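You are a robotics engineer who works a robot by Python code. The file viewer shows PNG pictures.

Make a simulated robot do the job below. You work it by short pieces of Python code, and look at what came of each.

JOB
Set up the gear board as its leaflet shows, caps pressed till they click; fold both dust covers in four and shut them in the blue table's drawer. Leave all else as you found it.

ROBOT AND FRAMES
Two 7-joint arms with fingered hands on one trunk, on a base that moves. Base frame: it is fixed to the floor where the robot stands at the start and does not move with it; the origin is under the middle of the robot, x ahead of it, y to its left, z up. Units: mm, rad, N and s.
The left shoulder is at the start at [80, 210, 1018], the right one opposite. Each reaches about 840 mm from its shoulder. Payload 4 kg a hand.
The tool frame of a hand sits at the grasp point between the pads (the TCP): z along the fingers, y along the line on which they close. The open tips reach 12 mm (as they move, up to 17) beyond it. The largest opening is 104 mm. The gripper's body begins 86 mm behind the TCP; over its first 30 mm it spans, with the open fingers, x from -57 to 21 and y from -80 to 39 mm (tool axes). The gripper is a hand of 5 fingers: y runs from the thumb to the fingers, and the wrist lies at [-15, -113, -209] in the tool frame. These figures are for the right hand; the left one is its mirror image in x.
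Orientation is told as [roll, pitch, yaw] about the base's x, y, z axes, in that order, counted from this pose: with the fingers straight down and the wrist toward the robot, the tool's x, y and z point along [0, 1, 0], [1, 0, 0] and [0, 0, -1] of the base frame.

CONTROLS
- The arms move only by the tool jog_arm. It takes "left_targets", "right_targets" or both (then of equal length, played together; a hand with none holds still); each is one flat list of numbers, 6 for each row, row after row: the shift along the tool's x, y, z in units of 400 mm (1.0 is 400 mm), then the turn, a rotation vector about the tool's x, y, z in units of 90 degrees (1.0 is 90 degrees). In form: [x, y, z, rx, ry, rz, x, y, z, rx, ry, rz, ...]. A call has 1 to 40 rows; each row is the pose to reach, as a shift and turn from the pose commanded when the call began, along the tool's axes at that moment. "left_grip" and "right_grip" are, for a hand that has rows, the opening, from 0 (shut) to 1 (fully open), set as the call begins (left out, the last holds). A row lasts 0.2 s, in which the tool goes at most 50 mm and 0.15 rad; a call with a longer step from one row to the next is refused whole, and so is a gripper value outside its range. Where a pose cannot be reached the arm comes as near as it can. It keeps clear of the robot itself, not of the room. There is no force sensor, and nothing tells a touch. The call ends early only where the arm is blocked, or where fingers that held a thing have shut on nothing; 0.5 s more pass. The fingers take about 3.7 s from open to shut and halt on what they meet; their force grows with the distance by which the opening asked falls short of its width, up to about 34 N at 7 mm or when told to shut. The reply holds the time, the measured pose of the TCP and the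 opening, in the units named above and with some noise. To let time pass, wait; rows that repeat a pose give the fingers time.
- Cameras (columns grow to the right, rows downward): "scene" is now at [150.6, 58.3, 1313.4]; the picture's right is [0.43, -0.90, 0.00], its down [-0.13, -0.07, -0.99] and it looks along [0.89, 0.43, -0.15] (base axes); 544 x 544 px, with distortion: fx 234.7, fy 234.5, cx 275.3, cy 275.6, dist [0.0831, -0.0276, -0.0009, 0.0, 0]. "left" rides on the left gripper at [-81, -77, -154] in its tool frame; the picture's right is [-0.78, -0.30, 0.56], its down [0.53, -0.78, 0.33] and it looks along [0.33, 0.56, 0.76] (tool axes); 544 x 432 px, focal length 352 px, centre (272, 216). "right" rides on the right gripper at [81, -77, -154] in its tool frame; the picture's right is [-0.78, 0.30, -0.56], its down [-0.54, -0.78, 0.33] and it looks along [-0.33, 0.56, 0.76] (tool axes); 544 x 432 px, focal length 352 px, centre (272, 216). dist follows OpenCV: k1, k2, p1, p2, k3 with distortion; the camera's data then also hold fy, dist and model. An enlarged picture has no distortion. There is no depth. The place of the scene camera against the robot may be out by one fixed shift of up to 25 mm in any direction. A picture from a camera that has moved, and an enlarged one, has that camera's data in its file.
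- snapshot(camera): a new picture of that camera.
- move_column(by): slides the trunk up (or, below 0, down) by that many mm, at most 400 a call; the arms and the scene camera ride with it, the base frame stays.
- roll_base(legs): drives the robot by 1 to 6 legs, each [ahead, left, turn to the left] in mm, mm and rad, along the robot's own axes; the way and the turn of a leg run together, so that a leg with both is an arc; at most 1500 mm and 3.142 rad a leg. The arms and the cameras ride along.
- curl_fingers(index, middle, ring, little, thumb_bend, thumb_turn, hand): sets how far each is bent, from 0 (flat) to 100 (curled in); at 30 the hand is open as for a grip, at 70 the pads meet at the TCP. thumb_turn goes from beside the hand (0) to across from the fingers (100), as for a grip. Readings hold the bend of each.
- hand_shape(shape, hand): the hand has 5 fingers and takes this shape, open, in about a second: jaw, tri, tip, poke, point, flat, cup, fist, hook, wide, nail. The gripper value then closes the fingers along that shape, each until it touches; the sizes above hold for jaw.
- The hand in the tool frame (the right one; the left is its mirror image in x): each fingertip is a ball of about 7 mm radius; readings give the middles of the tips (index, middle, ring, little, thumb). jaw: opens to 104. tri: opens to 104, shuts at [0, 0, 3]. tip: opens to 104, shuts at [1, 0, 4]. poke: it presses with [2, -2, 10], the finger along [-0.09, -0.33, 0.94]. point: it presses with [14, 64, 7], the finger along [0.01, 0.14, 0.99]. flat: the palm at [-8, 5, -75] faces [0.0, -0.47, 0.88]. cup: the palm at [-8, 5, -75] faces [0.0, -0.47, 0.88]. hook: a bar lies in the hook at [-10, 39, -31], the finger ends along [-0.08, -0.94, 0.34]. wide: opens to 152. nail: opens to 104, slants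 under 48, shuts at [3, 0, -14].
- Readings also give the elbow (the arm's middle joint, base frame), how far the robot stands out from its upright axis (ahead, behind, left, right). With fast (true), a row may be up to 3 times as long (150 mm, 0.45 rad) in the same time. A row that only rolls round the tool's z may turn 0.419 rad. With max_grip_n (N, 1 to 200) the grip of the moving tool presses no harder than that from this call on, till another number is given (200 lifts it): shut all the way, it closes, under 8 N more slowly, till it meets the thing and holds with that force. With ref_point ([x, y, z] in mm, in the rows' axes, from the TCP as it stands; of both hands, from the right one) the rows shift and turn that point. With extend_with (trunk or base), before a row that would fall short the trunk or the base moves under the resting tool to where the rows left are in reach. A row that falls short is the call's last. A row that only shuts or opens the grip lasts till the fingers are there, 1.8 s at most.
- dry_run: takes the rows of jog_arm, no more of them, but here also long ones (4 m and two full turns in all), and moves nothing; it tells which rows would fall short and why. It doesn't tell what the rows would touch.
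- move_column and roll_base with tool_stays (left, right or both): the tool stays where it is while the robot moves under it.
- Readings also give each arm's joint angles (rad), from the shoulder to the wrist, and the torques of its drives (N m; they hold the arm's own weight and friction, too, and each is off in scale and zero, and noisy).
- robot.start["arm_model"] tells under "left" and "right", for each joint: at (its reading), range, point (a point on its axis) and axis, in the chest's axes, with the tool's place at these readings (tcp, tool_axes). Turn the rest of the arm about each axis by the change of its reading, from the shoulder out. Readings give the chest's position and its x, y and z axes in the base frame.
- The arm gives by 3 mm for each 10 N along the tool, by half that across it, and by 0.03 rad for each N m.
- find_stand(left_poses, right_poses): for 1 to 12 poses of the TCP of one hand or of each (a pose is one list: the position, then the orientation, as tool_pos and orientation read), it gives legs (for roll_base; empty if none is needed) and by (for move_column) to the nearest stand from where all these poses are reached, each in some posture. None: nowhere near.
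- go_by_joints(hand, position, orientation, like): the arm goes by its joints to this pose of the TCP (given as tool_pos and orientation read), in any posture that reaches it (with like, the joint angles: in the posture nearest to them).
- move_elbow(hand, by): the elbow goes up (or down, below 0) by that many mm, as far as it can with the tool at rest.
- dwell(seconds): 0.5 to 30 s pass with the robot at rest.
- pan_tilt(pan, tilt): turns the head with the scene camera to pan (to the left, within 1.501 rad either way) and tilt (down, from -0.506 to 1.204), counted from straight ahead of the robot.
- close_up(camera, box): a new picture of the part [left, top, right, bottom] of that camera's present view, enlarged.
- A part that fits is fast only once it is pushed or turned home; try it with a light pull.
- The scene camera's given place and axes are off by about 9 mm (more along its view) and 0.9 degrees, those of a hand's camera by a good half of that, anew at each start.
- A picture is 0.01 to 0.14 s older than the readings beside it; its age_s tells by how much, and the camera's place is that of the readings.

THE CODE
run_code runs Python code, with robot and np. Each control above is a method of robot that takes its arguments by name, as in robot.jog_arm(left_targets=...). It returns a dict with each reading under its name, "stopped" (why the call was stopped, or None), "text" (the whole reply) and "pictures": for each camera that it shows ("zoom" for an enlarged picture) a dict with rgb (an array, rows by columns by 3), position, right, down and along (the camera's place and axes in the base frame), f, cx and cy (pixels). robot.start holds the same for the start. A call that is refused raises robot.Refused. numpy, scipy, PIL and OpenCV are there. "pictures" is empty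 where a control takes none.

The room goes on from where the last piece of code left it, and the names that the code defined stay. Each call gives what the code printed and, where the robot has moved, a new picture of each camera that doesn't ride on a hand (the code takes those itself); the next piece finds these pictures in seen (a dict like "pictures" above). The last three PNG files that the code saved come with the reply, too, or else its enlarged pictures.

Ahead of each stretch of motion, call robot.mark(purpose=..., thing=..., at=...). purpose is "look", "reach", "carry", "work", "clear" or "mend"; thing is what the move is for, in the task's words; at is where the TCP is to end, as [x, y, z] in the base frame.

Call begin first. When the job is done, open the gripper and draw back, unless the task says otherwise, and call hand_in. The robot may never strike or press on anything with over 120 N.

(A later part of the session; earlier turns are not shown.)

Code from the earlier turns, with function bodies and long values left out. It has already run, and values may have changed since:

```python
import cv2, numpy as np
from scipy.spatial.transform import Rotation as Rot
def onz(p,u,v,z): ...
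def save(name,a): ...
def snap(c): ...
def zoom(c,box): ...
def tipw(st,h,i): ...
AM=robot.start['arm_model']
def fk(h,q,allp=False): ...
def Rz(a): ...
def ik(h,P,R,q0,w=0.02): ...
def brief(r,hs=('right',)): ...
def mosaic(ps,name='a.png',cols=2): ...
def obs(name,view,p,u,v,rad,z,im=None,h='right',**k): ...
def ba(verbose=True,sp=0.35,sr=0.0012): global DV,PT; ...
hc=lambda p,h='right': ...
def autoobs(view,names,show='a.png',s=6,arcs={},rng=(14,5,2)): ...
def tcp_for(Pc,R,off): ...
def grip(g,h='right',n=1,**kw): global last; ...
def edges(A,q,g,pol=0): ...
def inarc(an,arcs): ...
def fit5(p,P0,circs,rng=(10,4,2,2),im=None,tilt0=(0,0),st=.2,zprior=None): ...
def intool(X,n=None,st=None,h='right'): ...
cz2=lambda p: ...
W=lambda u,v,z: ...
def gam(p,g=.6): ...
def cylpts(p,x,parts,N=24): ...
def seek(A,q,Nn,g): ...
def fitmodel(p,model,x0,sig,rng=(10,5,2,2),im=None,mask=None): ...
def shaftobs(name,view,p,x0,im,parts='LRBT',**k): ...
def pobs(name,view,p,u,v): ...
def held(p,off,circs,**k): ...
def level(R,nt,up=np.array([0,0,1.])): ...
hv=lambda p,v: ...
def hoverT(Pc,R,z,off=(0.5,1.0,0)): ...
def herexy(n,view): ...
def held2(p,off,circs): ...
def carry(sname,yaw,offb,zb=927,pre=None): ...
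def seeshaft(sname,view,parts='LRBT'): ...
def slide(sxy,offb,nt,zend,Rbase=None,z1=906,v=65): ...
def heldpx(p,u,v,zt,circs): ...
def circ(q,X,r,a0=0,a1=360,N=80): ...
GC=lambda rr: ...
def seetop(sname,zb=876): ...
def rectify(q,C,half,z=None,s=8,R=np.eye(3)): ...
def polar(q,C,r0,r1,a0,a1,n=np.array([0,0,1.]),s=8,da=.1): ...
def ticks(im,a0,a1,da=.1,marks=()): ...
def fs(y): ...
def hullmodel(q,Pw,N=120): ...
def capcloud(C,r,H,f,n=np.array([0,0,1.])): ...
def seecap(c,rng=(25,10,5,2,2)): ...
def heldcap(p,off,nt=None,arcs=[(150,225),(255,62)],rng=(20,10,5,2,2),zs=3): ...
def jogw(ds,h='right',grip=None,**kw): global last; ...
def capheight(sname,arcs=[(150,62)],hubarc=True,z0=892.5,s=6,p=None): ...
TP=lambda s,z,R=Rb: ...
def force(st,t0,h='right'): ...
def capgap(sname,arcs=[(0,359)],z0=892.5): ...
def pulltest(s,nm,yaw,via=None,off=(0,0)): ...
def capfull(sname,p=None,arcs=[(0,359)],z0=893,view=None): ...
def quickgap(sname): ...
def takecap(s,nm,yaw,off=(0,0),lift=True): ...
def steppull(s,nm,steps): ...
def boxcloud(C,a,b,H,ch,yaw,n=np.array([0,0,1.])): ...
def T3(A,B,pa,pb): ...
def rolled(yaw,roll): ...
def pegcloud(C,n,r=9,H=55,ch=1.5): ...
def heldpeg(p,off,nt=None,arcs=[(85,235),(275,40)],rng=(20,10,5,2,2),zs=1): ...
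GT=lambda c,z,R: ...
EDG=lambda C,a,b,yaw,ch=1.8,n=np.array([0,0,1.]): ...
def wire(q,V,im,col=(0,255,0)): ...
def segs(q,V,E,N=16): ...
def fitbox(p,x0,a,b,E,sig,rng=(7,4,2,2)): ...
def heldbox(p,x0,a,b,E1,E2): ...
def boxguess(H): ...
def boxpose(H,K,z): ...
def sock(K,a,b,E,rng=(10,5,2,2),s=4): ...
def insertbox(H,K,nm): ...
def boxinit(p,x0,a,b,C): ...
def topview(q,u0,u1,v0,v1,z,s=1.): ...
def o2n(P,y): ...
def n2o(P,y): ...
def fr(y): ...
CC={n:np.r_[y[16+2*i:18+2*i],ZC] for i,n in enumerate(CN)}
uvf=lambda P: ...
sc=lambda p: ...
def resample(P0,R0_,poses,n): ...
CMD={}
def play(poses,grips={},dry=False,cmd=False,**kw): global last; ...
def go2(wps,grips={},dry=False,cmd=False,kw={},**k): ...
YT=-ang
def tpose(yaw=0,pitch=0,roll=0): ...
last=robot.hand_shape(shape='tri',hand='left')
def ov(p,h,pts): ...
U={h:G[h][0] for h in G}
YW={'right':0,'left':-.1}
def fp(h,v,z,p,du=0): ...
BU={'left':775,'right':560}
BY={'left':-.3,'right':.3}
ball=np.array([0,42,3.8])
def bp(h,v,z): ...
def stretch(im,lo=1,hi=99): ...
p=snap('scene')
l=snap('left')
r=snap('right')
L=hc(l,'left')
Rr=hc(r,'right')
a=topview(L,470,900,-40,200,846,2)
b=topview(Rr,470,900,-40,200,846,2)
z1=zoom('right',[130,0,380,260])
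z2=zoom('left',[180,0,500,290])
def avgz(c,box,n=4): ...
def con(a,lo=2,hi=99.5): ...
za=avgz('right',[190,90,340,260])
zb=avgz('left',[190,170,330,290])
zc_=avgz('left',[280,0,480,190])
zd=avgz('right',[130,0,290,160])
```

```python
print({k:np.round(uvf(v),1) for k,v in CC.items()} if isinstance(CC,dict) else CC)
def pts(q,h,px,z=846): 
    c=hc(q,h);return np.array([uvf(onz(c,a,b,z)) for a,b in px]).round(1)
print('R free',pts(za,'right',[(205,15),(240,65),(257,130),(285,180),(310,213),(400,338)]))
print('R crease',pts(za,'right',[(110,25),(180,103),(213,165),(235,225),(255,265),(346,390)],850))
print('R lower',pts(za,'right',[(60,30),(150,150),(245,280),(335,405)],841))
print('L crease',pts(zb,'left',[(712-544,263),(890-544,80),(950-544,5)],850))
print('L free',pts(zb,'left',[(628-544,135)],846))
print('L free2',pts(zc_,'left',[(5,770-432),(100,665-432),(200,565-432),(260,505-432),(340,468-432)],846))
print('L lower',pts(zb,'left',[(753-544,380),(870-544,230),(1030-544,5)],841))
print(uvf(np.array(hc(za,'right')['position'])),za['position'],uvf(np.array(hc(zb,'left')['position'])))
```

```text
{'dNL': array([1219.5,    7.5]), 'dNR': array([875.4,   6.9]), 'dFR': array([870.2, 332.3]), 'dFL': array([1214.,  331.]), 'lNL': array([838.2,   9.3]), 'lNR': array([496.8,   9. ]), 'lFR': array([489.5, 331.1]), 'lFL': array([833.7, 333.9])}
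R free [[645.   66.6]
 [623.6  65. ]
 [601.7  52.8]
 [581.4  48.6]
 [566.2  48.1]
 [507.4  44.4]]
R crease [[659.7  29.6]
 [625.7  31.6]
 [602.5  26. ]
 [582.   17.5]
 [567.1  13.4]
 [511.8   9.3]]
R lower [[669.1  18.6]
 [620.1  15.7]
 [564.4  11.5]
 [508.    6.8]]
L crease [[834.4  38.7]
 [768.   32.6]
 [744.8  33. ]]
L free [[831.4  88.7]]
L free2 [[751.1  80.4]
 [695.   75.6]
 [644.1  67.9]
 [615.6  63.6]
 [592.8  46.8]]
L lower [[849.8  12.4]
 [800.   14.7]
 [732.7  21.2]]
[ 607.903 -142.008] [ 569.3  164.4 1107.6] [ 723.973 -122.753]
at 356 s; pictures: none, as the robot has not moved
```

```python
BU={'left':775,'right':566}
V0={'left':72,'right':41}
robot.mark(purpose='mend',thing='light dust cover: turned-back margin',at=[float(x) for x in bp('right',V0['right'],850)[0]])
wps={h:[bp(h,V0[h]-8,885),bp(h,V0[h],860)] for h in V0}
print(go2(wps,dry=True,cmd=True))
go2(wps,cmd=True)
T0={h:last[h+'_joint torques'] for h in V0}
for h in V0: print(h,[np.r_[uvf(tipw(last,h,i)),tipw(last,h,i)[2]].round(1) for i in (0,1,4)])
play({h:[bp(h,V0[h],z) for z in (856,852.5,850)] for h in V0},cmd=True)
for h in V0: print(h,force(last,T0[h],h),[np.r_[uvf(tipw(last,h,i)),tipw(last,h,i)[2]].round(1) for i in (0,1,4)])
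l=snap('left');r=snap('right');mosaic([gam(l['rgb']),gam(r['rgb'])],'a.png',2)
```

```text
every row is in reach
left fingertips at the last pose, as now bent (base frame): [[812.0, 261.0, 860.0], [822.0, 275.0, 859.0], [799.0, 309.0, 928.0], [805.0, 319.0, 934.0], [746.0, 312.0, 877.0]]
right fingertips at the last pose, as now bent (base frame): [[734.0, 82.0, 859.0], [735.0, 65.0, 859.0], [699.0, 47.0, 927.0], [700.0, 36.0, 934.0], [651.0, 70.0, 877.0]]
left pos [782.9, 289.6, 871.7] ori [-0.005, 0.201, -0.559] w 69.7 elbow [717.0, 626.0, 1004.0] stopped None t 357.5
right pos [693.6, 71.8, 872.0] ori [0.005, 0.197, 0.047] w 69.7 elbow [401.0, 189.0, 948.0] stopped None t 357.5
left [array([766.5,  69.1, 858.7]), array([782.2,  76.2, 859.4]), array([799.9,  -7.2, 876.5])]
right [array([574.7,  39.2, 860.2]), array([557.7,  43.6, 859.7]), array([541.1, -38.2, 877.8])]
left pos [782.5, 289.4, 862.8] ori [-0.007, 0.195, -0.558] w 70.2 elbow [713.0, 628.0, 1001.0] stopped None t 359.1
right pos [693.7, 71.7, 862.2] ori [0.005, 0.192, 0.049] w 70.4 elbow [401.0, 199.0, 946.0] stopped None t 359.1
left (array([ 0.696, -1.929,  1.809]), array([-0.4,  0.3, -0. , -0.2, -0. , -0. , -0. ])) [array([766.2,  68.9, 850.1]), array([783.7,  74.3, 851. ]), array([799.5,  -7.6, 867.4])]
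right (array([-0.324,  0.46 ,  4.147]), array([ 0.1,  0.1,  0.1, -0.1,  0. , -0. ,  0. ])) [array([574.8,  39.3, 850.6]), array([556.8,  43.2, 850. ]), array([541. , -38. , 867.8])]
at 359 s; pictures: scene, a.png
```

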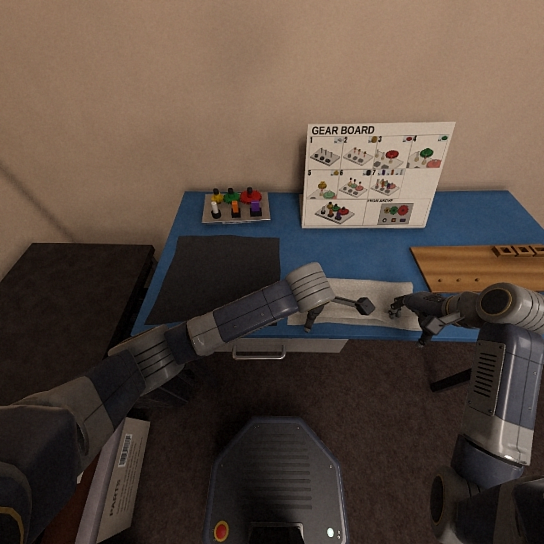

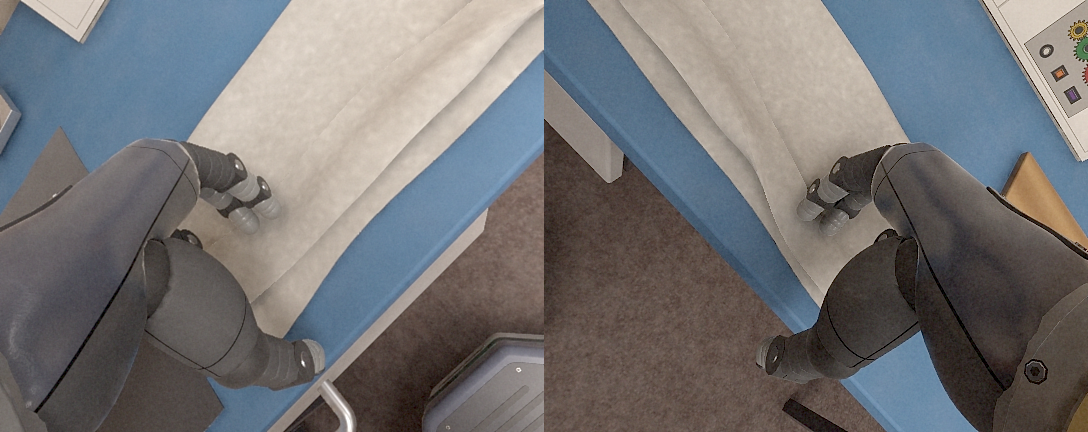

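```python
D={'left':40,'right':30}
robot.mark(purpose='mend',thing='light dust cover: unroll margin',at=[float(x) for x in bp('right',V0['right']-30,849.5)[0]])
play({h:[bp(h,V0[h]-D[h]*s,849.5) for s in (.08,.22,.4,.58,.76,.92,1)] for h in V0},cmd=True)
def look2(u0=470,u1=900,v0=-60,v1=200,z=846):
    global l,r
    l=snap('left');r=snap('right')
    mosaic([topview(hc(l,'left'),u0,u1,v0,v1,z,2),topview(hc(r,'right'),u0,u1,v0,v1,z,2)],'a.png',1)
    mosaic([gam(l['rgb']),gam(r['rgb'])],'b.png',2)
def tips(h,ii=(0,1,4)): return [np.r_[uvf(tipw(last,h,i)),tipw(last,h,i)[2]].round(1) for i in ii]
for h in V0: print(h,force(last,T0[h],h),tips(h))
look2()
```

```text
left pos [745.0, 299.3, 862.8] ori [-0.007, 0.192, -0.557] w 69.7 elbow [699.0, 635.0, 991.0] stopped None t 361.1
right pos [665.9, 78.8, 862.0] ori [0.003, 0.189, 0.045] w 70.6 elbow [408.0, 245.0, 940.0] stopped None t 361.1
left (array([ 1.756, -2.484,  3.457]), array([-0.3, -0.4, -0. ,  0.2, -0.1, -0. , -0. ])) [array([766.3,  30.2, 850.2]), array([783.8,  35.6, 851.2]), array([799.5, -46.4, 867.3])]
right (array([ 1.372, -1.469,  6.198]), array([-0. , -0.1, -0.1,  0.1, -0. ,  0. , -0. ])) [array([574.4,  10.7, 850.5]), array([556.4,  14.5, 849.9]), array([540.9, -66.8, 867.4])]
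at 361 s; pictures: scene, a.png, b.png
```

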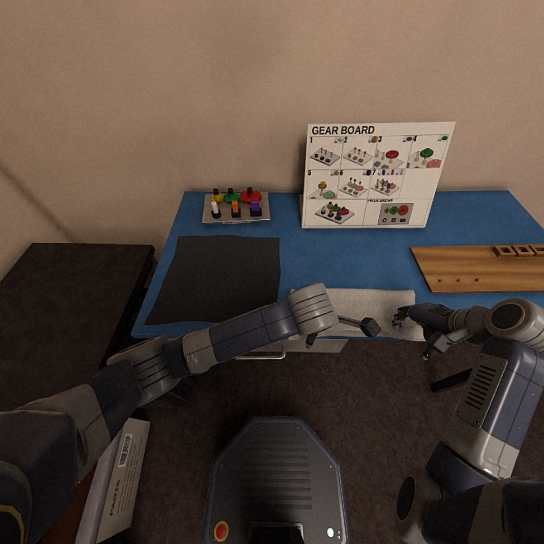

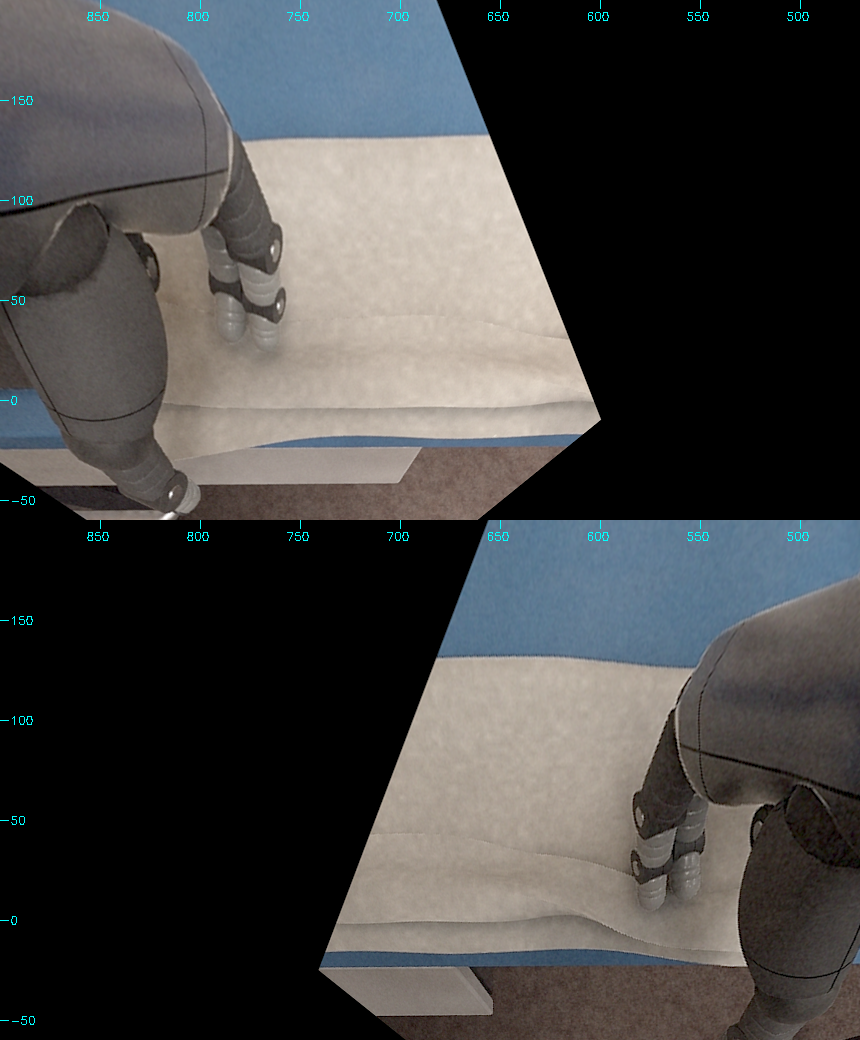

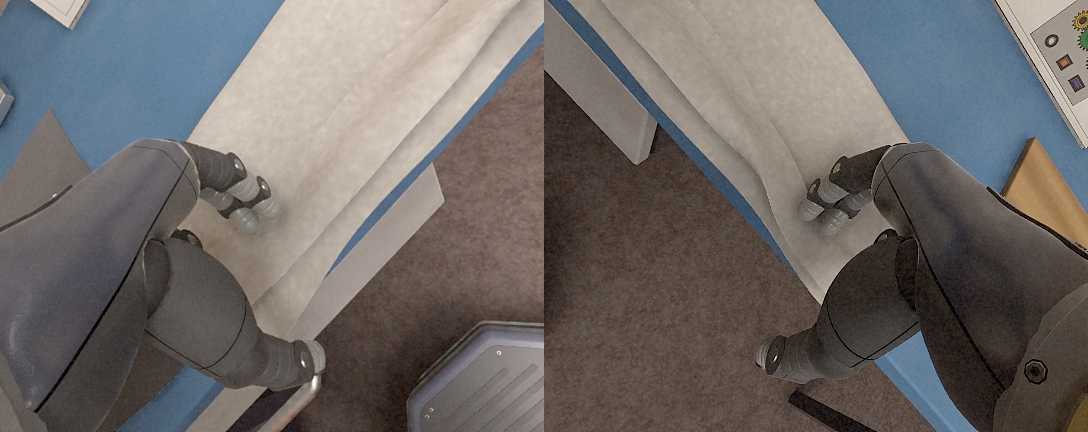

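```python
def bp2(h,v,z,by=20.5,pit=.15,u=None): 
    R=tpose(BY[h],pit);return (W(BU[h] if u is None else u,v,z)-R@np.array([0,by,3.8]),R)
BU={'left':775,'right':572}
V1={'left':104,'right':100};Vn={h:V0[h]-D[h] for h in V0}
robot.mark(purpose='mend',thing='light dust cover: new hold behind the margin',at=[float(x) for x in bp2('right',V1['right'],848)[0]])
wps={h:[bp(h,Vn[h],875),bp2(h,V1[h]-10,880),bp2(h,V1[h],858)] for h in V0}
print(go2(wps,dry=True,cmd=True))
go2(wps,grips={'left':.25,'right':.25},cmd=True,v=18)
T0={h:last[h+'_joint torques'] for h in V0}
for h in V0: print(h,tips(h))
play({h:[bp2(h,V1[h],z) for z in (853,849.5,847.5)] for h in V0},cmd=True)
for h in V0: print(h,force(last,T0[h],h),tips(h))
look2()
```

```text
every row is in reach
left fingertips at the last pose, as now bent (base frame): [[861.0, 241.0, 855.0], [871.0, 257.0, 854.0], [845.0, 291.0, 921.0], [851.0, 302.0, 927.0], [795.0, 293.0, 868.0]]
right fingertips at the last pose, as now bent (base frame): [[814.0, 74.0, 854.0], [815.0, 57.0, 854.0], [776.0, 39.0, 920.0], [776.0, 28.0, 927.0], [730.0, 62.0, 868.0]]
Traceback (most recent call last):
  File "code136", line 8, in <module>
    go2(wps,grips={'left':.25,'right':.25},cmd=True,v=18)
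    ~~~^^^^^^^^^^^^^^^^^^^^^^^^^^^^^^^^^^^^^^^^^^^^^^^^^^
  File "code114", line 20, in go2
    return play({h:resample(*st[h],p,n) for h,p in ps.items()},grips,dry,cmd,**kw)
  File "code114", line 15, in play
    last=robot.jog_arm(**a,**kw);brief(last,tuple(poses))
Refused: targets must be a list of 6 to 240 entries
at 361 s; pictures: scene
```

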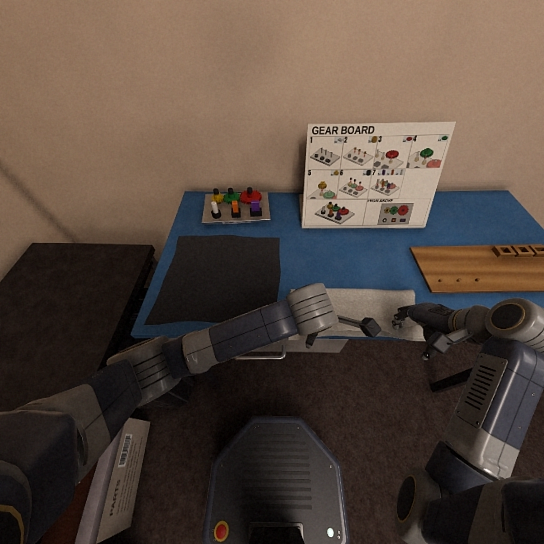

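```python
go2(wps,grips={'left':.25,'right':.25},cmd=True,v=110,blend=20)
T0={h:last[h+'_joint torques'] for h in V0}
for h in V0: print(h,tips(h))
play({h:[bp2(h,V1[h],z) for z in (853,849.5,847.5)] for h in V0},cmd=True)
for h in V0: print(h,force(last,T0[h],h),tips(h))
look2()
```

```text
left pos [831.1, 270.3, 864.1] ori [-0.004, 0.15, -0.558] w 25.7 elbow [730.0, 617.0, 1017.0] stopped None t 363.8
right pos [773.3, 63.2, 864.3] ori [0.002, 0.152, 0.049] w 25.5 elbow [430.0, 129.0, 966.0] stopped None t 363.8
left [array([767.1, 100.9, 857.5]), array([783.3, 106.3, 857.6]), array([787.3,  64.9, 863.7])]
right [array([580.4,  98. , 857. ]), array([562.8, 103.9, 856.5]), array([559.3,  61.9, 864.7])]
left pos [831.4, 270.0, 856.3] ori [-0.005, 0.145, -0.559] w 26.0 elbow [727.0, 619.0, 1014.0] stopped None t 364.9
right pos [773.8, 63.6, 856.2] ori [0.0, 0.147, 0.047] w 25.5 elbow [429.0, 134.0, 964.0] stopped None t 364.9
left (array([ 0.381, -0.93 ,  4.109]), array([-0.1,  0.1, -0.4,  0.1, -0.1, -0. ,  0. ])) [array([766.5, 100.5, 849.5]), array([783.1, 106.7, 849.9]), array([787.1,  65.3, 855.8])]
right (array([0.356, 0.143, 5.113]), array([ 0.3, -0.2, -0. ,  0.1,  0. ,  0. , -0. ])) [array([580.9,  98.5, 849. ]), array([563.1, 102.1, 848.8]), array([559.8,  62.3, 856.5])]
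at 365 s; pictures: scene, a.png, b.png
```

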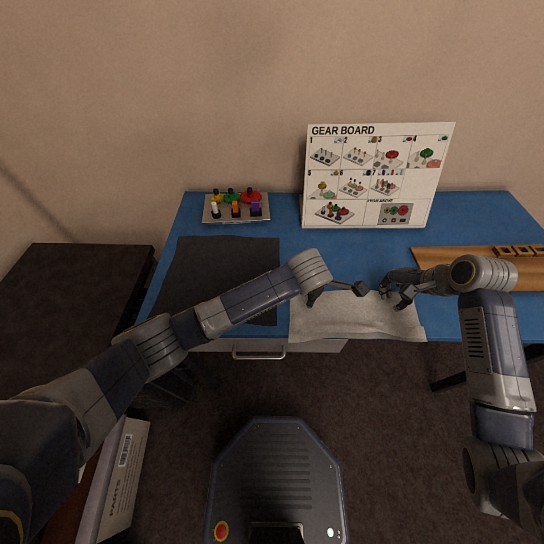

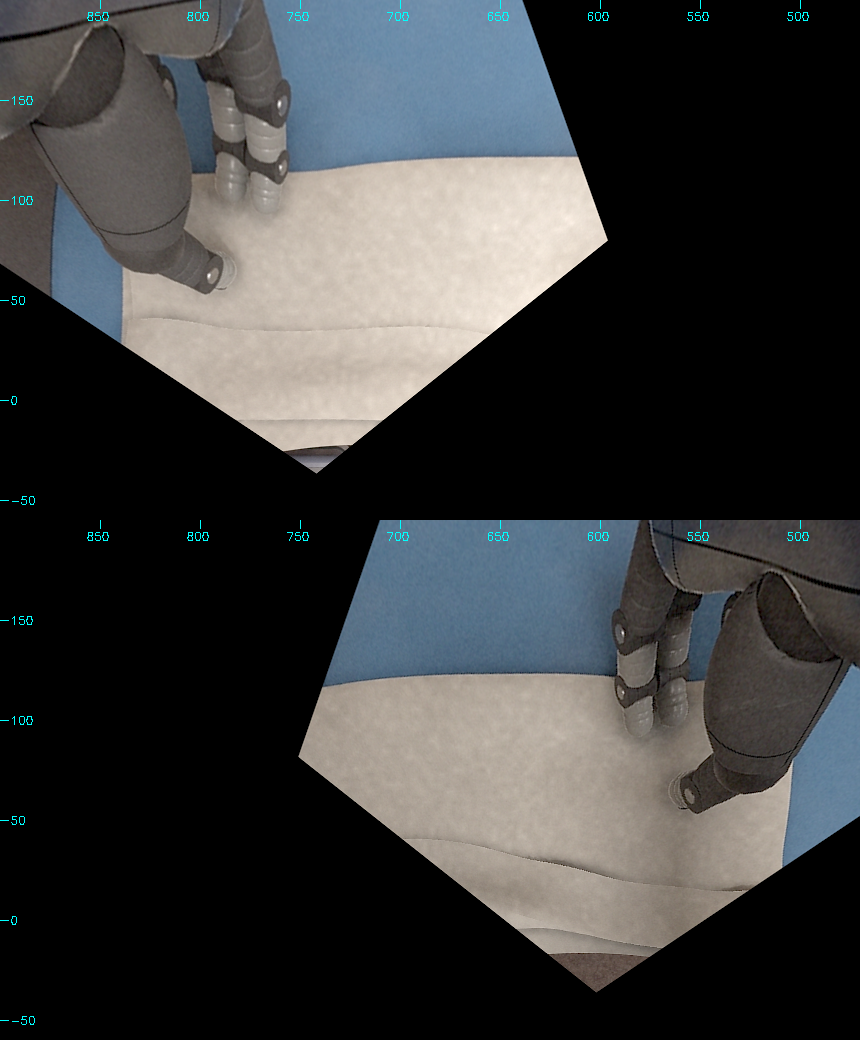

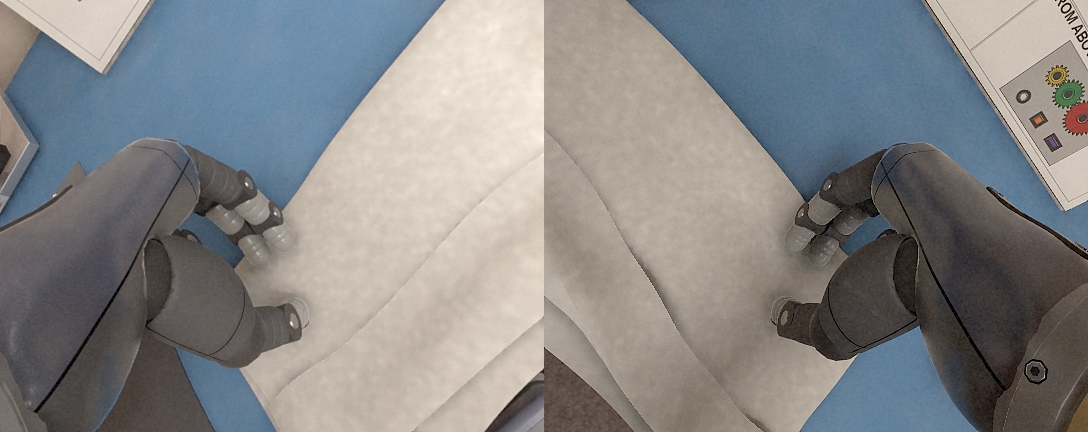

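```python
robot.mark(purpose='mend',thing='light dust cover: let the margin drop open over the table edge',at=[float(x) for x in bp2('right',V1['right']-70,847.5)[0]])
go2({h:[bp2(h,V1[h]-(72 if h=='left' else 68),847.5)] for h in V0},cmd=True,v=70)
for h in V0: print(h,force(last,T0[h],h),tips(h))
l=snap('left');r=snap('right');z=zoom('scene',[270,280,450,400])
mosaic([gam(l['rgb']),gam(r['rgb'])],'b.png',2);save('a.png',gam(z['rgb']))
```

```text
left pos [762.3, 287.9, 856.6] ori [-0.007, 0.143, -0.559] w 25.7 elbow [700.0, 633.0, 991.0] stopped None t 366.6
right pos [708.5, 81.3, 856.0] ori [0.0, 0.147, 0.049] w 26.8 elbow [407.0, 217.0, 943.0] stopped None t 366.6
left (array([ 1.327, -0.957,  7.787]), array([-0.3, -1. , -0.2,  0.6, -0.2, -0. ,  0. ])) [array([765.8,  29.3, 850.1]), array([782.8,  35.4, 850.2]), array([786.8,  -6.1, 856. ])]
right (array([ 0.018, -1.777,  8.351]), array([ 1.1, -2.2, -0.5,  1.3, -0.2,  0.1, -0.1])) [array([581.4,  30.8, 848.8]), array([564.3,  36.1, 849.5]), array([560.3,  -5.4, 856.3])]
at 367 s; pictures: scene, b.png, a.png
```

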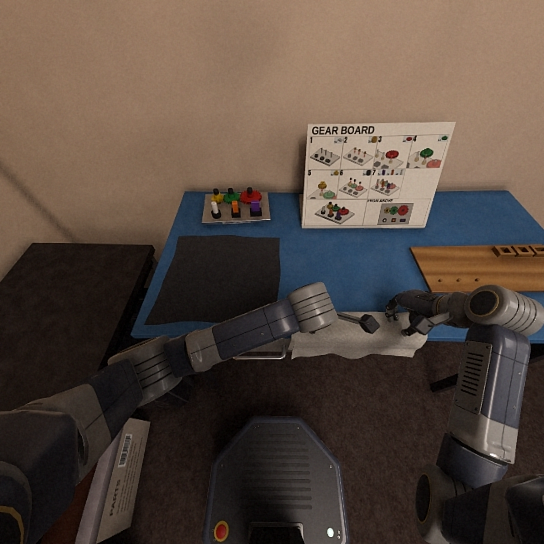

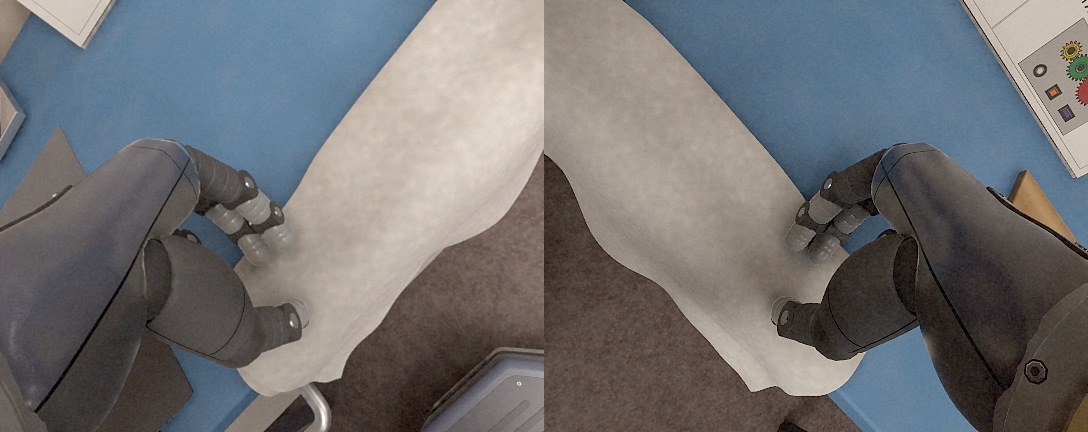

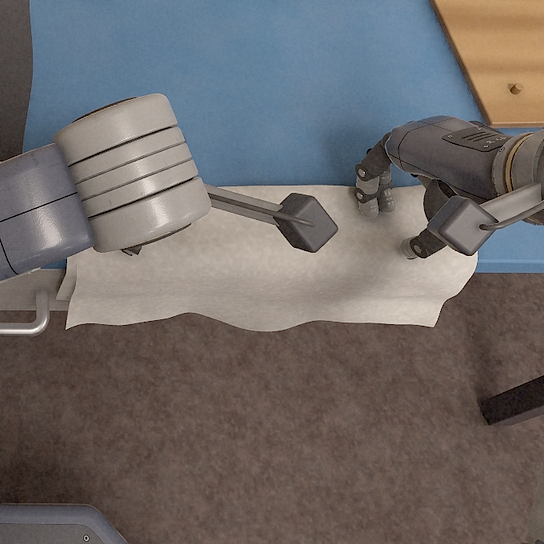

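```python
V2={'left':157,'right':150}
robot.mark(purpose='mend',thing='light dust cover: slide it back onto the table',at=[float(x) for x in bp2('right',V2['right'],847.5)[0]])
go2({h:[bp2(h,V2[h],847.5)] for h in V0},cmd=True,v=80)
for h in V0: print(h,force(last,T0[h],h),tips(h))
l=snap('left');r=snap('right');z=zoom('scene',[270,220,450,400])
mosaic([gam(l['rgb']),gam(r['rgb'])],'b.png',2);save('a.png',gam(z['rgb']))
save('c.png',topview(sc(z),450,900,-60,220,843,2))
```

```text
left pos [882.3, 256.4, 856.4] ori [-0.005, 0.145, -0.56] w 26.4 elbow [746.0, 602.0, 1036.0] stopped None t 369.4
right pos [822.1, 51.1, 856.2] ori [0.002, 0.148, 0.049] w 27.5 elbow [462.0, 97.0, 986.0] stopped None t 369.4
left (array([-0.89 ,  0.142,  3.067]), array([ 0.1,  0.7, -0.8, -0.4,  0.1, -0. ,  0.1])) [array([765.9, 153.4, 849.9]), array([782.9, 159.4, 850. ]), array([786.9, 118. , 855.9])]
right (array([-0.393,  1.584,  2.108]), array([ 0.2,  0.3, -0.2, -0.3,  0.1,  0. , -0. ])) [array([580.9, 149.2, 849.2]), array([564.1, 154.5, 849.2]), array([560. , 112.2, 856.5])]
at 369 s; pictures: scene, b.png, a.png, c.png
```

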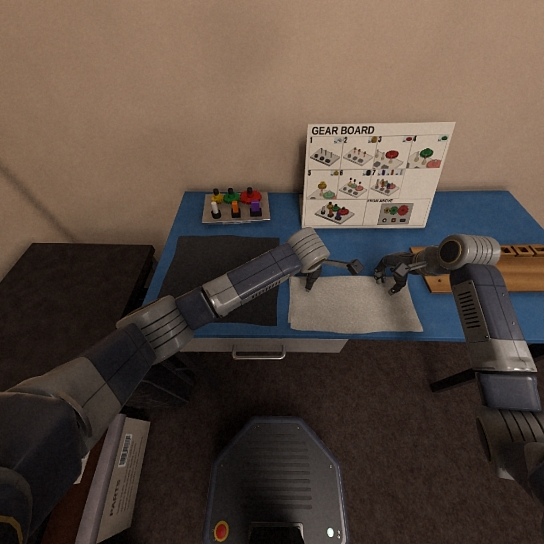

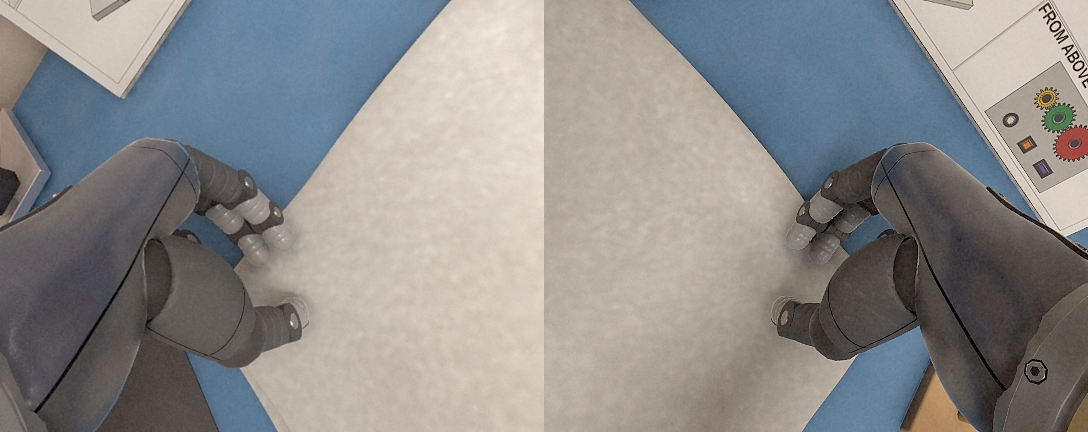

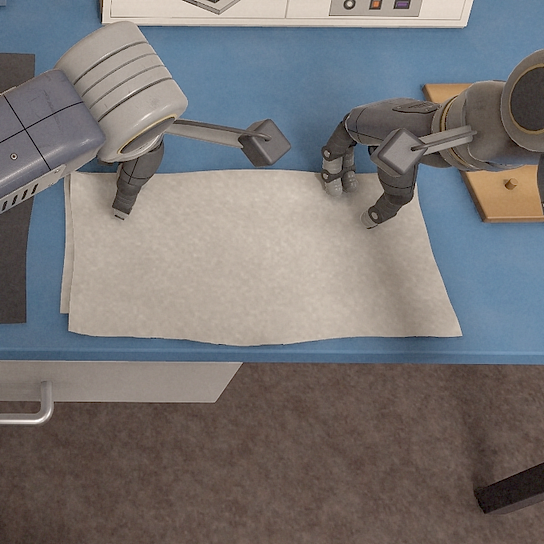

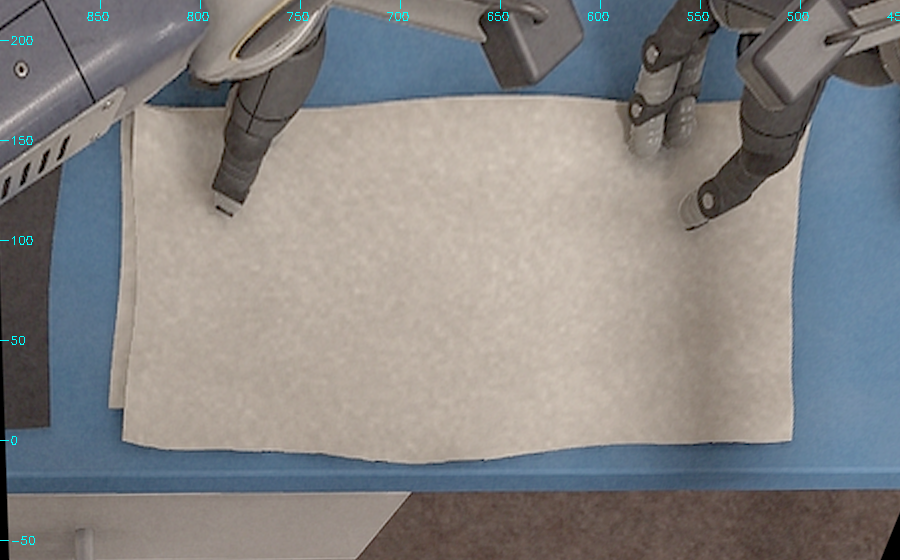

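```python
print([k for k in last.keys()])
print(last['chest position'] if 'chest position' in last else None, last['chest axes'])
for h in ['left','right']:
    print(h,np.round(AM[h]['range'],2).tolist());print(np.round(AM[h]['point'],0).tolist());print(np.round(AM[h]['axis'],2).tolist(), AM[h]['at'], AM[h]['tcp'])
print(last['text'])
d=robot.dry_run(right_targets=[0,0,-.1,0,0,0]);print(d.keys(),d['text'])
```

```text
['stopped', 'text', 'clock', 'left_tool_pos', 'left_orientation', 'left_width', 'left_shape', 'left_bend', 'left_fingertips', 'left_joint angles', 'left_joint torques', 'left_elbow', 'right_tool_pos', 'right_orientation', 'right_width', 'right_shape', 'right_bend', 'right_fingertips', 'right_joint angles', 'right_joint torques', 'right_elbow', "left joints allow a turn about the tool's z of", "right joints allow a turn about the tool's z of", 'trunk travel left (down, up)', 'robot x, y, heading', 'stands out', 'chest position', 'chest axes', 'head pan, tilt', 'pictures']
[405.0, 474.6, 1240.7] [[0.968, -0.2508, -0.0014], [0.2508, 0.968, 0.0006], [0.0012, -0.001, 1.0]]
left [[-1.87, 1.87], [-1.15, 2.16], [-2.57, 2.57], [0.03, 2.57], [-2.86, 2.86], [-2.01, 2.01], [-3.0, 3.0]]
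[[77.0, 208.0, 71.0], [77.0, 208.0, 1.0], [123.0, 286.0, -0.0], [219.0, 473.0, -20.0], [247.0, 422.0, 59.0], [330.0, 351.0, 232.0], [372.0, 351.0, 176.0]]
[[-0.0, -0.0, 1.0], [0.86, -0.5, 0.0], [-0.5, -0.86, 0.01], [0.73, -0.43, -0.53], [-0.41, 0.35, -0.84], [-0.31, -0.92, -0.24], [-0.6, -0.0, 0.8]] [1.04249, 1.55579, -0.56008, 1.67918, 1.26571, -2.01271, 0.392] [444.2, 336.6, 22.8]
right [[-1.87, 1.87], [-1.15, 2.16], [-2.57, 2.57], [0.03, 2.57], [-2.86, 2.86], [-2.01, 2.01], [-3.0, 3.0]]
[[77.0, -212.0, 70.0], [77.0, -212.0, 0.0], [141.0, -148.0, 4.0], [282.0, 8.0, -5.0], [310.0, -35.0, 78.0], [395.0, -96.0, 253.0], [438.0, -95.0, 198.0]]
[[0.0, 0.0, -1.0], [0.71, -0.71, 0.0], [0.71, 0.71, 0.04], [0.62, -0.59, -0.51], [0.42, -0.3, 0.86], [-0.26, -0.94, -0.2], [0.6, 0.0, -0.8]] [-0.78697, 1.6085, 0.53739, 1.44915, -1.04737, -2.01463, -0.33231] [509.4, -80.0, 44.7]
clock: 369.4
left_tool_pos: [882.3, 256.4, 856.4]
left_orientation: [-0.005, 0.145, -0.56]
left_width: 26.4
left_shape: tri
left_bend: [60.0, 60.0, 95.0, 96.0, 60.0, 100.0]
left_fingertips: [[-9.2, 19.5, 3.8], [8.8, 20.2, 3.5], [25.5, -7.4, -56.3], [37.5, -9.1, -61.8], [0.3, -21.0, 3.6]]
left_joint angles: [-0.086, 0.852, -1.047, 1.182, 0.384, -1.29, 0.749]
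left_joint torques: [0.25, 11.58, 2.59, 3.7, -0.37, 0.59, -0.03]
left_elbow: [746.0, 602.0, 1036.0]
right_tool_pos: [822.1, 51.1, 856.2]
right_orientation: [0.002, 0.148, 0.049]
right_width: 27.5
right_shape: tri
right_bend: [59.0, 60.0, 95.0, 96.0, 60.0, 100.0]
right_fingertips: [[8.7, 21.3, 3.9], [-8.9, 21.3, 3.9], [-24.9, -7.0, -54.4], [-36.7, -8.2, -62.4], [-0.1, -20.9, 2.8]]
right_joint angles: [0.998, 0.595, -0.946, 1.491, 0.641, -1.358, -0.304]
right_joint torques: [0.23, 6.66, 1.23, 4.48, -0.1, 0.57, 0.03]
right_elbow: [462.0, 97.0, 986.0]
left joints allow a turn about the tool's z of: [1.571, -1.396]
right joints allow a turn about the tool's z of: [1.92, -1.92]
trunk travel left (down, up): [-615.0, 225.0]
robot x, y, heading: [403.2, 473.5, -0.252]
stands out: [580.0, 270.0, 280.0, 410.0]
chest position: [405.0, 474.6, 1240.7]
chest axes: [[0.968, -0.2508, -0.0014], [0.2508, 0.968, 0.0006], [0.0012, -0.001, 1.0]]
head pan, tilt: [0.002, 0.949]
dict_keys(['stopped', 'text', 'every row is in reach', 'right fingertips at the last pose, as now bent (base frame)', 'pictures']) every row is in reach
right fingertips at the last pose, as now bent (base frame): [[847.0, 61.0, 886.0], [848.0, 43.0, 886.0], [830.0, 26.0, 949.0], [831.0, 15.0, 956.0], [806.0, 50.0, 894.0]]
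at 369 s; pictures: scene
```

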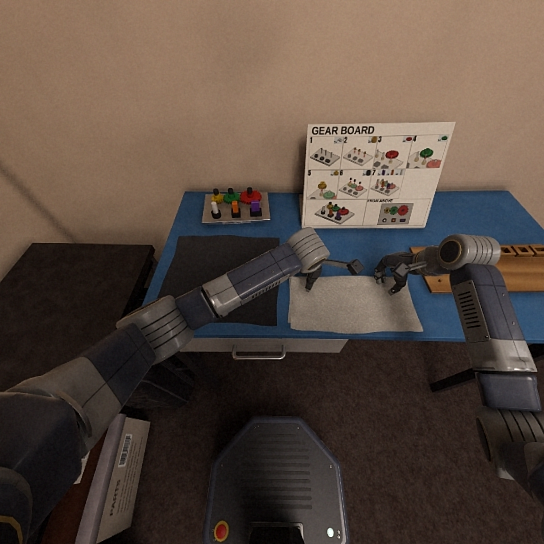

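```python
print(uvf(np.array([403.2,473.5,0])),YT)
def chest(u,v,z,hd=0): return W(u,v,z),Rz(YT+hd)
def ikc(h,P,R,C,q0,w=.02):
    c,Rc=C;Pl=Rc.T@(P-c);Rl=Rc.T@R
    q,e,el=ik(h,Pl,Rl,np.array(q0,float),w);p,r=fk(h,q);er=Rot.from_matrix(r@Rl.T).magnitude()
    lo,hi=np.array(AM[h]['range']).T
    E=c+Rc@el
    return q,e,er,np.r_[uvf(E),E[2]],np.minimum(q-lo,hi-q).min()
def track(h,poses,C,q0,pr=True,w=.02):
    q=np.array(q0,float);out=[]
    for P,R in poses:
        q,e,er,E,m=ikc(h,P,R,C,q,w);q,e,er,E,m=ikc(h,P,R,C,q,w/4);out.append((q,e,er,E,m))
        if pr: print(' ',h,np.r_[uvf(P),P[2]].round(0),'err',round(e,1),round(er,2),'elbow',E.round(0),'m',round(m,2),q.round(2))
    return out
Q={h:np.array(last[h+'_joint angles']) for h in V0}
def interp(ws,n=4):
    o=[]
    for a,b in zip(ws[:-1],ws[1:]):
        for s in np.arange(1,n+1)/n: o.append(np.array(a)*(1-s)+np.array(b)*s)
    return o
def PS(a): return (W(*a[:3]),tpose(*a[3:]))
for cz in (1240,1330):
    C=chest(870,-380,cz);print('chest',cz)
    for h,ws in {'left':[(787,140,856,-.3,.15),(1175,170,900,0,0),(1175,170,853,0,0),(1175,170,1040,0,0),(1175,0,1020,0,0),(1175,160,860,0,0)],'right':[(565,135,856,.3,.15),(915,170,900,0,0),(915,170,853,0,0),(915,170,1040,0,0),(915,0,1020,0,0),(915,160,860,0,0)]}.items():
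        o=track(h,[PS(a) for a in interp(ws)],C,Q[h],False)
        for a,x in zip(ws[1:],o[3::4]): print(h,a,round(x[1],1),round(x[2],2),x[3].round(0),W(*x[3]).round(0),round(x[4],2),x[0].round(2))
print('bottle',uvf(np.array([655,918,0])),'roll',uvf(np.array([550,1130,0])))
```

```text
[ 868.276 -380.368] -0.25740302497389644
chest 1240
left (1175, 170, 900, 0, 0) 0.0 0.0 [1229. -219.  994.] [651. 781. 994.] 0.74 [ 0.97  0.64 -0.97  1.56  0.49 -1.26  0.1 ]
left (1175, 170, 853, 0, 0) 0.0 0.0 [1214. -232.  982.] [635. 771. 982.] 0.87 [ 0.98  0.56 -1.01  1.48  0.45 -1.14  0.06]
left (1175, 170, 1040, 0, 0) 0.0 0.0 [1269. -160. 1057.] [ 718.  805. 1057.] 0.41 [ 0.87  0.95 -0.82  1.66  0.68 -1.6   0.22]
left (1175, 0, 1020, 0, 0) 0.0 0.0 [1229. -279.  981.] [593. 797. 981.] 0.16 [ 1.32  0.57 -0.9   2.26  0.68 -1.85  0.09]
left (1175, 160, 860, 0, 0) 0.0 0.0 [1214. -239.  980.] [627. 772. 980.] 0.84 [ 1.02  0.55 -1.02  1.53  0.44 -1.17  0.05]
right (915, 170, 900, 0, 0) 0.0 0.0 [ 653.  -92. 1025.] [ 627.  192. 1025.] 0.58 [-0.05  0.81 -0.95  1.31  0.12 -1.43  0.96]
right (915, 170, 853, 0, 0) 0.0 0.0 [ 652. -106. 1013.] [ 614.  194. 1013.] 0.7 [-0.05  0.75 -0.98  1.22  0.07 -1.31  1.  ]
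right (915, 170, 1040, 0, 0) 0.0 0.0 [ 670.  -45. 1085.] [ 677.  196. 1085.] 0.27 [-0.1   1.07 -0.82  1.4   0.27 -1.74  0.89]
right (915, 0, 1020, 0, 0) 0.0 0.0 [ 635.  -31. 1113.] [ 682.  159. 1113.] 0.0 [ 0.01  1.15 -1.31  1.94  0.55 -2.01  1.52]
right (915, 160, 860, 0, 0) 0.0 0.0 [ 616.  -51. 1081.] [ 658.  146. 1081.] 0.73 [ 0.09  1.02 -1.48  1.28  0.4  -1.28  1.3 ]
chest 1330
left (1175, 170, 900, 0, 0) 0.0 0.0 [1211. -241. 1068.] [ 626.  769. 1068.] 0.85 [ 1.01  0.53 -1.08  1.38  0.44 -1.    0.05]
left (1175, 170, 853, 0, 0) 0.0 0.0 [1202. -244. 1063.] [ 620.  761. 1063.] 0.87 [ 1.    0.5  -1.09  1.26  0.43 -0.86  0.01]
left (1175, 170, 1040, 0, 0) 0.0 0.0 [1252. -201. 1107.] [ 674.  798. 1107.] 0.63 [ 0.96  0.76 -0.97  1.62  0.57 -1.38  0.17]
left (1175, 0, 1020, 0, 0) 0.0 0.0 [1097. -320. 1031.] [ 520.  680. 1031.] 0.29 [ 1.58  0.09 -1.08  2.18  0.36 -1.62 -0.34]
left (1175, 160, 860, 0, 0) 0.0 0.0 [1192. -254. 1057.] [ 608.  754. 1057.] 0.84 [ 1.03  0.45 -1.06  1.32  0.41 -0.91 -0.02]
right (915, 170, 900, 0, 0) 0.0 0.0 [ 657. -119. 1092.] [ 602.  202. 1092.] 0.81 [-0.08  0.69 -0.96  1.13  0.01 -1.19  1.02]
right (915, 170, 853, 0, 0) 0.0 0.0 [ 662. -125. 1087.] [ 597.  209. 1087.] 0.95 [-0.11  0.66 -0.97  0.99 -0.02 -1.06  1.07]
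right (915, 170, 1040, 0, 0) 0.0 0.0 [ 661.  -79. 1128.] [ 641.  196. 1128.] 0.45 [-0.08  0.88 -0.87  1.36  0.15 -1.55  0.91]
right (915, 0, 1020, 0, 0) 0.0 0.0 [ 649. -154. 1069.] [ 566.  204. 1069.] 0.15 [-0.06  0.54 -1.09  1.87 -0.11 -1.86  1.1 ]
right (915, 160, 860, 0, 0) 0.0 0.0 [ 655. -126. 1086.] [ 595.  202. 1086.] 0.91 [-0.07  0.66 -1.03  1.05 -0.01 -1.1   1.09]
bottle [1362.232 -250.02 ] roll [1540.518 -405.53 ]
at 369 s; pictures: none, as the robot has not moved
```

```python
rng=np.random.default_rng(0)
def best(h,a,C,n=6):
    res=[];lo,hi=np.array(AM[h]['range']).T
    seeds=[Q[h],np.array([.5,.8,-1,1.3,.4,-1.2,0]),np.array([1.2,1.0,-1,1.3,.8,-1.2,-.8]),np.array([.3,1.3,-1.5,1.2,.8,-1.2,.5])]
    for q0 in seeds:
        q,e,er,E,m=ikc(h,*PS(a),C,q0,.01);res.append((round(e+100*er,1),-round(m,2),E.round(0),q.round(2)))
    res.sort(key=lambda x:(x[0]>1,x[0] if x[0]>1 else x[1]));return res[0]
hp=np.pi/2
for (bu,bv,cz) in [(870,-380,1240),(870,-450,1240),(870,-450,1150),(870,-500,1150)]:
    C=chest(bu,bv,cz);print('stand',bu,bv,cz)
    for uc in (672,1040):
        for h,yw in (('left',-hp),('right',hp)):
            print('  ',uc,h,[ (v,z,)+best(h,(uc,v,z,yw,0),C)[:2] for v in (40,145) for z in (853,1030)])
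    for uc,z in ((750,1030),(750,910),(910,755),(1080,1030),(1080,910)):
        for h,yw in (('left',-hp),('right',hp)):
            print('   drawer',uc,z,h,[ (v,)+best(h,(uc,v,z,yw,0),C)[:3] for v in (-95,-205)])
```

```text
float64(0.0), np.float64(-0.23), array([1343., -340., 1102.])), (-205, np.float64(0.1), np.float64(-0.0), array([1361., -405., 1246.]))]
   drawer 1080 910 right [(-95, np.float64(0.0), np.float64(-1.01), array([ 670.,  -33., 1107.])), (-205, np.float64(0.0), np.float64(-0.8), array([ 705.,  -44., 1094.]))]
stand 870 -450 1240
   672 left [(40, 853, np.float64(0.0), np.float64(-0.68)), (40, 1030, np.float64(0.0), np.float64(-0.76)), (145, 853, np.float64(24.9), np.float64(-0.0)), (145, 1030, np.float64(5.8), np.float64(-0.0))]
   672 right [(40, 853, np.float64(0.0), np.float64(-0.58)), (40, 1030, np.float64(0.0), np.float64(-0.3)), (145, 853, np.float64(0.0), np.float64(-0.48)), (145, 1030, np.float64(0.0), np.float64(-0.31))]
   1040 left [(40, 853, np.float64(0.0), np.float64(-0.62)), (40, 1030, np.float64(0.0), np.float64(-0.34)), (145, 853, np.float64(0.0), np.float64(-0.51)), (145, 1030, np.float64(0.0), np.float64(-0.34))]
   1040 right [(40, 853, np.float64(0.0), np.float64(-0.78)), (40, 1030, np.float64(0.0), np.float64(-0.74)), (145, 853, np.float64(16.5), np.float64(-0.0)), (145, 1030, np.float64(0.1), np.float64(-0.1))]
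   drawer 750 1030 left [(-95, np.float64(0.0), np.float64(-0.77), array([1148.,  -97., 1143.])), (-205, np.float64(0.0), np.float64(-0.53), array([1134.,  -90., 1156.]))]
   drawer 750 1030 right [(-95, np.float64(0.0), np.float64(-0.43), array([ 435., -243., 1086.])), (-205, np.float64(0.0), np.float64(-0.18), array([ 427., -308., 1059.]))]
   drawer 750 910 left [(-95, np.float64(0.0), np.float64(-0.94), array([1160., -122., 1096.])), (-205, np.float64(0.0), np.float64(-0.63), array([1149., -172., 1028.]))]
   drawer 750 910 right [(-95, np.float64(0.0), np.float64(-0.67), array([ 421., -285., 1078.])), (-205, np.float64(0.0), np.float64(-0.31), array([ 403., -375., 1082.]))]
   drawer 910 755 left [(-95, np.float64(0.0), np.float64(-0.83), array([1195., -327.,  967.])), (-205, np.float64(0.0), np.float64(-0.56), array([1056., -489.,  964.]))]
   drawer 910 755 right [(-95, np.float64(0.0), np.float64(-0.94), array([ 574., -283.,  966.])), (-205, np.float64(0.0), np.float64(-0.73), array([ 663., -459.,  952.]))]
   drawer 1080 1030 left [(-95, np.float64(0.0), np.float64(-0.22), array([1315., -297., 1070.])), (-205, np.float64(0.0), np.float64(-0.15), array([1310., -393., 1050.]))]
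   drawer 1080 1030 right [(-95, np.float64(0.0), np.float64(-0.83), array([ 677.,  -84., 1158.])), (-205, np.float64(0.0), np.float64(-0.82), array([ 695.,  -84., 1166.]))]
   drawer 1080 910 left [(-95, np.float64(0.0), np.float64(-0.48), array([1321., -347., 1065.])), (-205, np.float64(0.0), np.float64(-0.09), array([1349., -447., 1132.]))]
   drawer 1080 910 right [(-95, np.float64(0.0), np.float64(-1.06), array([ 667., -104., 1104.])), (-205, np.float64(0.0), np.float64(-0.92), array([ 679., -105., 1105.]))]
stand 870 -450 1150
   672 left [(40, 853, np.float64(0.0), np.float64(-0.85)), (40, 1030, np.float64(0.0), np.float64(-0.62)), (145, 853, np.float64(10.4), np.float64(-0.0)), (145, 1030, np.float64(10.0), np.float64(-0.0))]
   672 right [(40, 853, np.float64(0.0), np.float64(-0.44)), (40, 1030, np.float64(0.0), np.float64(-0.15)), (145, 853, np.float64(0.0), np.float64(-0.44)), (145, 1030, np.float64(0.0), np.float64(-0.19))]
   1040 left [(40, 853, np.float64(0.0), np.float64(-0.48)), (40, 1030, np.float64(0.0), np.float64(-0.19)), (145, 853, np.float64(0.0), np.float64(-0.47)), (145, 1030, np.float64(0.0), np.float64(-0.22))]
   1040 right [(40, 853, np.float64(0.0), np.float64(-0.88)), (40, 1030, np.float64(0.0), np.float64(-0.6)), (145, 853, np.float64(2.4), np.float64(-0.0)), (145, 1030, np.float64(2.4), np.float64(-0.0))]
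   drawer 750 1030 left [(-95, np.float64(0.0), np.float64(-0.6), array([1129.,  -81., 1097.])), (-205, np.float64(0.0), np.float64(-0.59), array([1112.,  -76., 1115.]))]
   drawer 750 1030 right [(-95, np.float64(0.0), np.float64(-0.3), array([ 439., -196., 1044.])), (-205, np.float64(0.0), np.float64(-0.25), array([ 402., -244., 1059.]))]
   drawer 750 910 left [(-95, np.float64(0.0), np.float64(-0.83), array([1153., -103., 1040.])), (-205, np.float64(0.0), np.float64(-0.54), array([1113., -145.,  957.]))]
   drawer 750 910 right [(-95, np.float64(0.0), np.float64(-0.51), array([ 431., -258.,  990.])), (-205, np.float64(0.0), np.float64(-0.19), array([ 435., -337.,  952.]))]
   drawer 910 755 left [(-95, np.float64(0.0), np.float64(-0.78), array([1242., -281.,  916.])), (-205, np.float64(0.0), np.float64(-0.39), array([1289., -328.,  941.]))]
   drawer 910 755 right [(-95, np.float64(0.0), np.float64(-0.79), array([ 510., -169.,  985.])), (-205, np.float64(0.0), np.float64(-0.58), array([ 526., -298.,  891.]))]
   drawer 1080 1030 left [(-95, np.float64(0.0), np.float64(-0.14), array([1328., -253., 1034.])), (-205, np.float64(0.0), np.float64(-0.16), array([1352., -338., 1031.]))]
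   drawer 1080 1030 right [(-95, np.float64(0.0), np.float64(-0.66), array([ 693.,  -76., 1114.])), (-205, np.float64(0.0), np.float64(-0.65), array([ 712.,  -78., 1126.]))]
   drawer 1080 910 left [(-95, np.float64(0.0), np.float64(-0.29), array([1315., -314.,  975.])), (-205, np.float64(0.0), np.float64(-0.18), array([1298., -415.,  949.]))]
   drawer 1080 910 right [(-95, np.float64(0.0), np.float64(-0.88), array([ 673.,  -88., 1054.])), (-205, np.float64(0.0), np.float64(-0.84), array([ 690.,  -88., 1060.]))]
stand 870 -500 1150
   672 left [(40, 853, np.float64(0.0), np.float64(-0.51)), (40, 1030, np.float64(0.0), np.float64(-0.51)), (145, 853, np.float64(41.2), np.float64(-0.0)), (145, 1030, np.float64(39.1), np.float64(-0.0))]
   672 right [(40, 853, np.float64(0.0), np.float64(-0.44)), (40, 1030, np.float64(0.0), np.float64(-0.17)), (145, 853, np.float64(0.1), np.float64(-0.06)), (145, 1030, np.float64(0.1), np.float64(-0.06))]
   1040 left [(40, 853, np.float64(0.0), np.float64(-0.47)), (40, 1030, np.float64(0.0), np.float64(-0.2)), (145, 853, np.float64(0.1), np.float64(-0.15)), (145, 1030, np.float64(0.1), np.float64(-0.15))]
   1040 right [(40, 853, np.float64(0.0), np.float64(-0.62)), (40, 1030, np.float64(0.0), np.float64(-0.58)), (145, 853, np.float64(33.3), np.float64(-0.0)), (145, 1030, np.float64(32.0), np.float64(-0.0))]
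   drawer 750 1030 left [(-95, np.float64(0.0), np.float64(-0.58), array([1123., -130., 1096.])), (-205, np.float64(0.0), np.float64(-0.61), array([1125., -129., 1105.]))]
   drawer 750 1030 right [(-95, np.float64(0.0), np.float64(-0.27), array([ 458., -225., 1046.])), (-205, np.float64(0.0), np.float64(-0.35), array([ 418., -272., 1049.]))]
   drawer 750 910 left [(-95, np.float64(0.0), np.float64(-0.8), array([1144., -152., 1037.])), (-205, np.float64(0.0), np.float64(-0.67), array([1153., -150., 1047.]))]
   drawer 750 910 right [(-95, np.float64(0.0), np.float64(-0.48), array([ 447., -277.,  993.])), (-205, np.float64(0.0), np.float64(-0.36), array([ 448., -350.,  948.]))]
   drawer 910 755 left [(-95, np.float64(0.0), np.float64(-0.93), array([1257., -269.,  964.])), (-205, np.float64(0.0), np.float64(-0.61), array([1281., -344.,  943.]))]
   drawer 910 755 right [(-95, np.float64(0.0), np.float64(-0.98), array([ 531., -220.,  968.])), (-205, np.float64(0.0), np.float64(-0.71), array([ 530., -314.,  901.]))]
   drawer 1080 1030 left [(-95, np.float64(0.0), np.float64(-0.12), array([1312., -270., 1039.])), (-205, np.float64(0.0), np.float64(-0.15), array([1344., -347., 1031.]))]
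   drawer 1080 1030 right [(-95, np.float64(0.0), np.float64(-0.65), array([ 697., -127., 1114.])), (-205, np.float64(0.0), np.float64(-0.67), array([ 698., -126., 1119.]))]
   drawer 1080 910 left [(-95, np.float64(0.0), np.float64(-0.31), array([1308., -323.,  985.])), (-205, np.float64(0.0), np.float64(-0.29), array([1319., -419.,  971.]))]
   drawer 1080 910 right [(-95, np.float64(0.0), np.float64(-0.86), array([ 679., -139., 1053.])), (-205, np.float64(0.0), np.float64(-0.89), array([ 677., -137., 1057.]))]
at 369 s; pictures: none, as the robot has not moved
```

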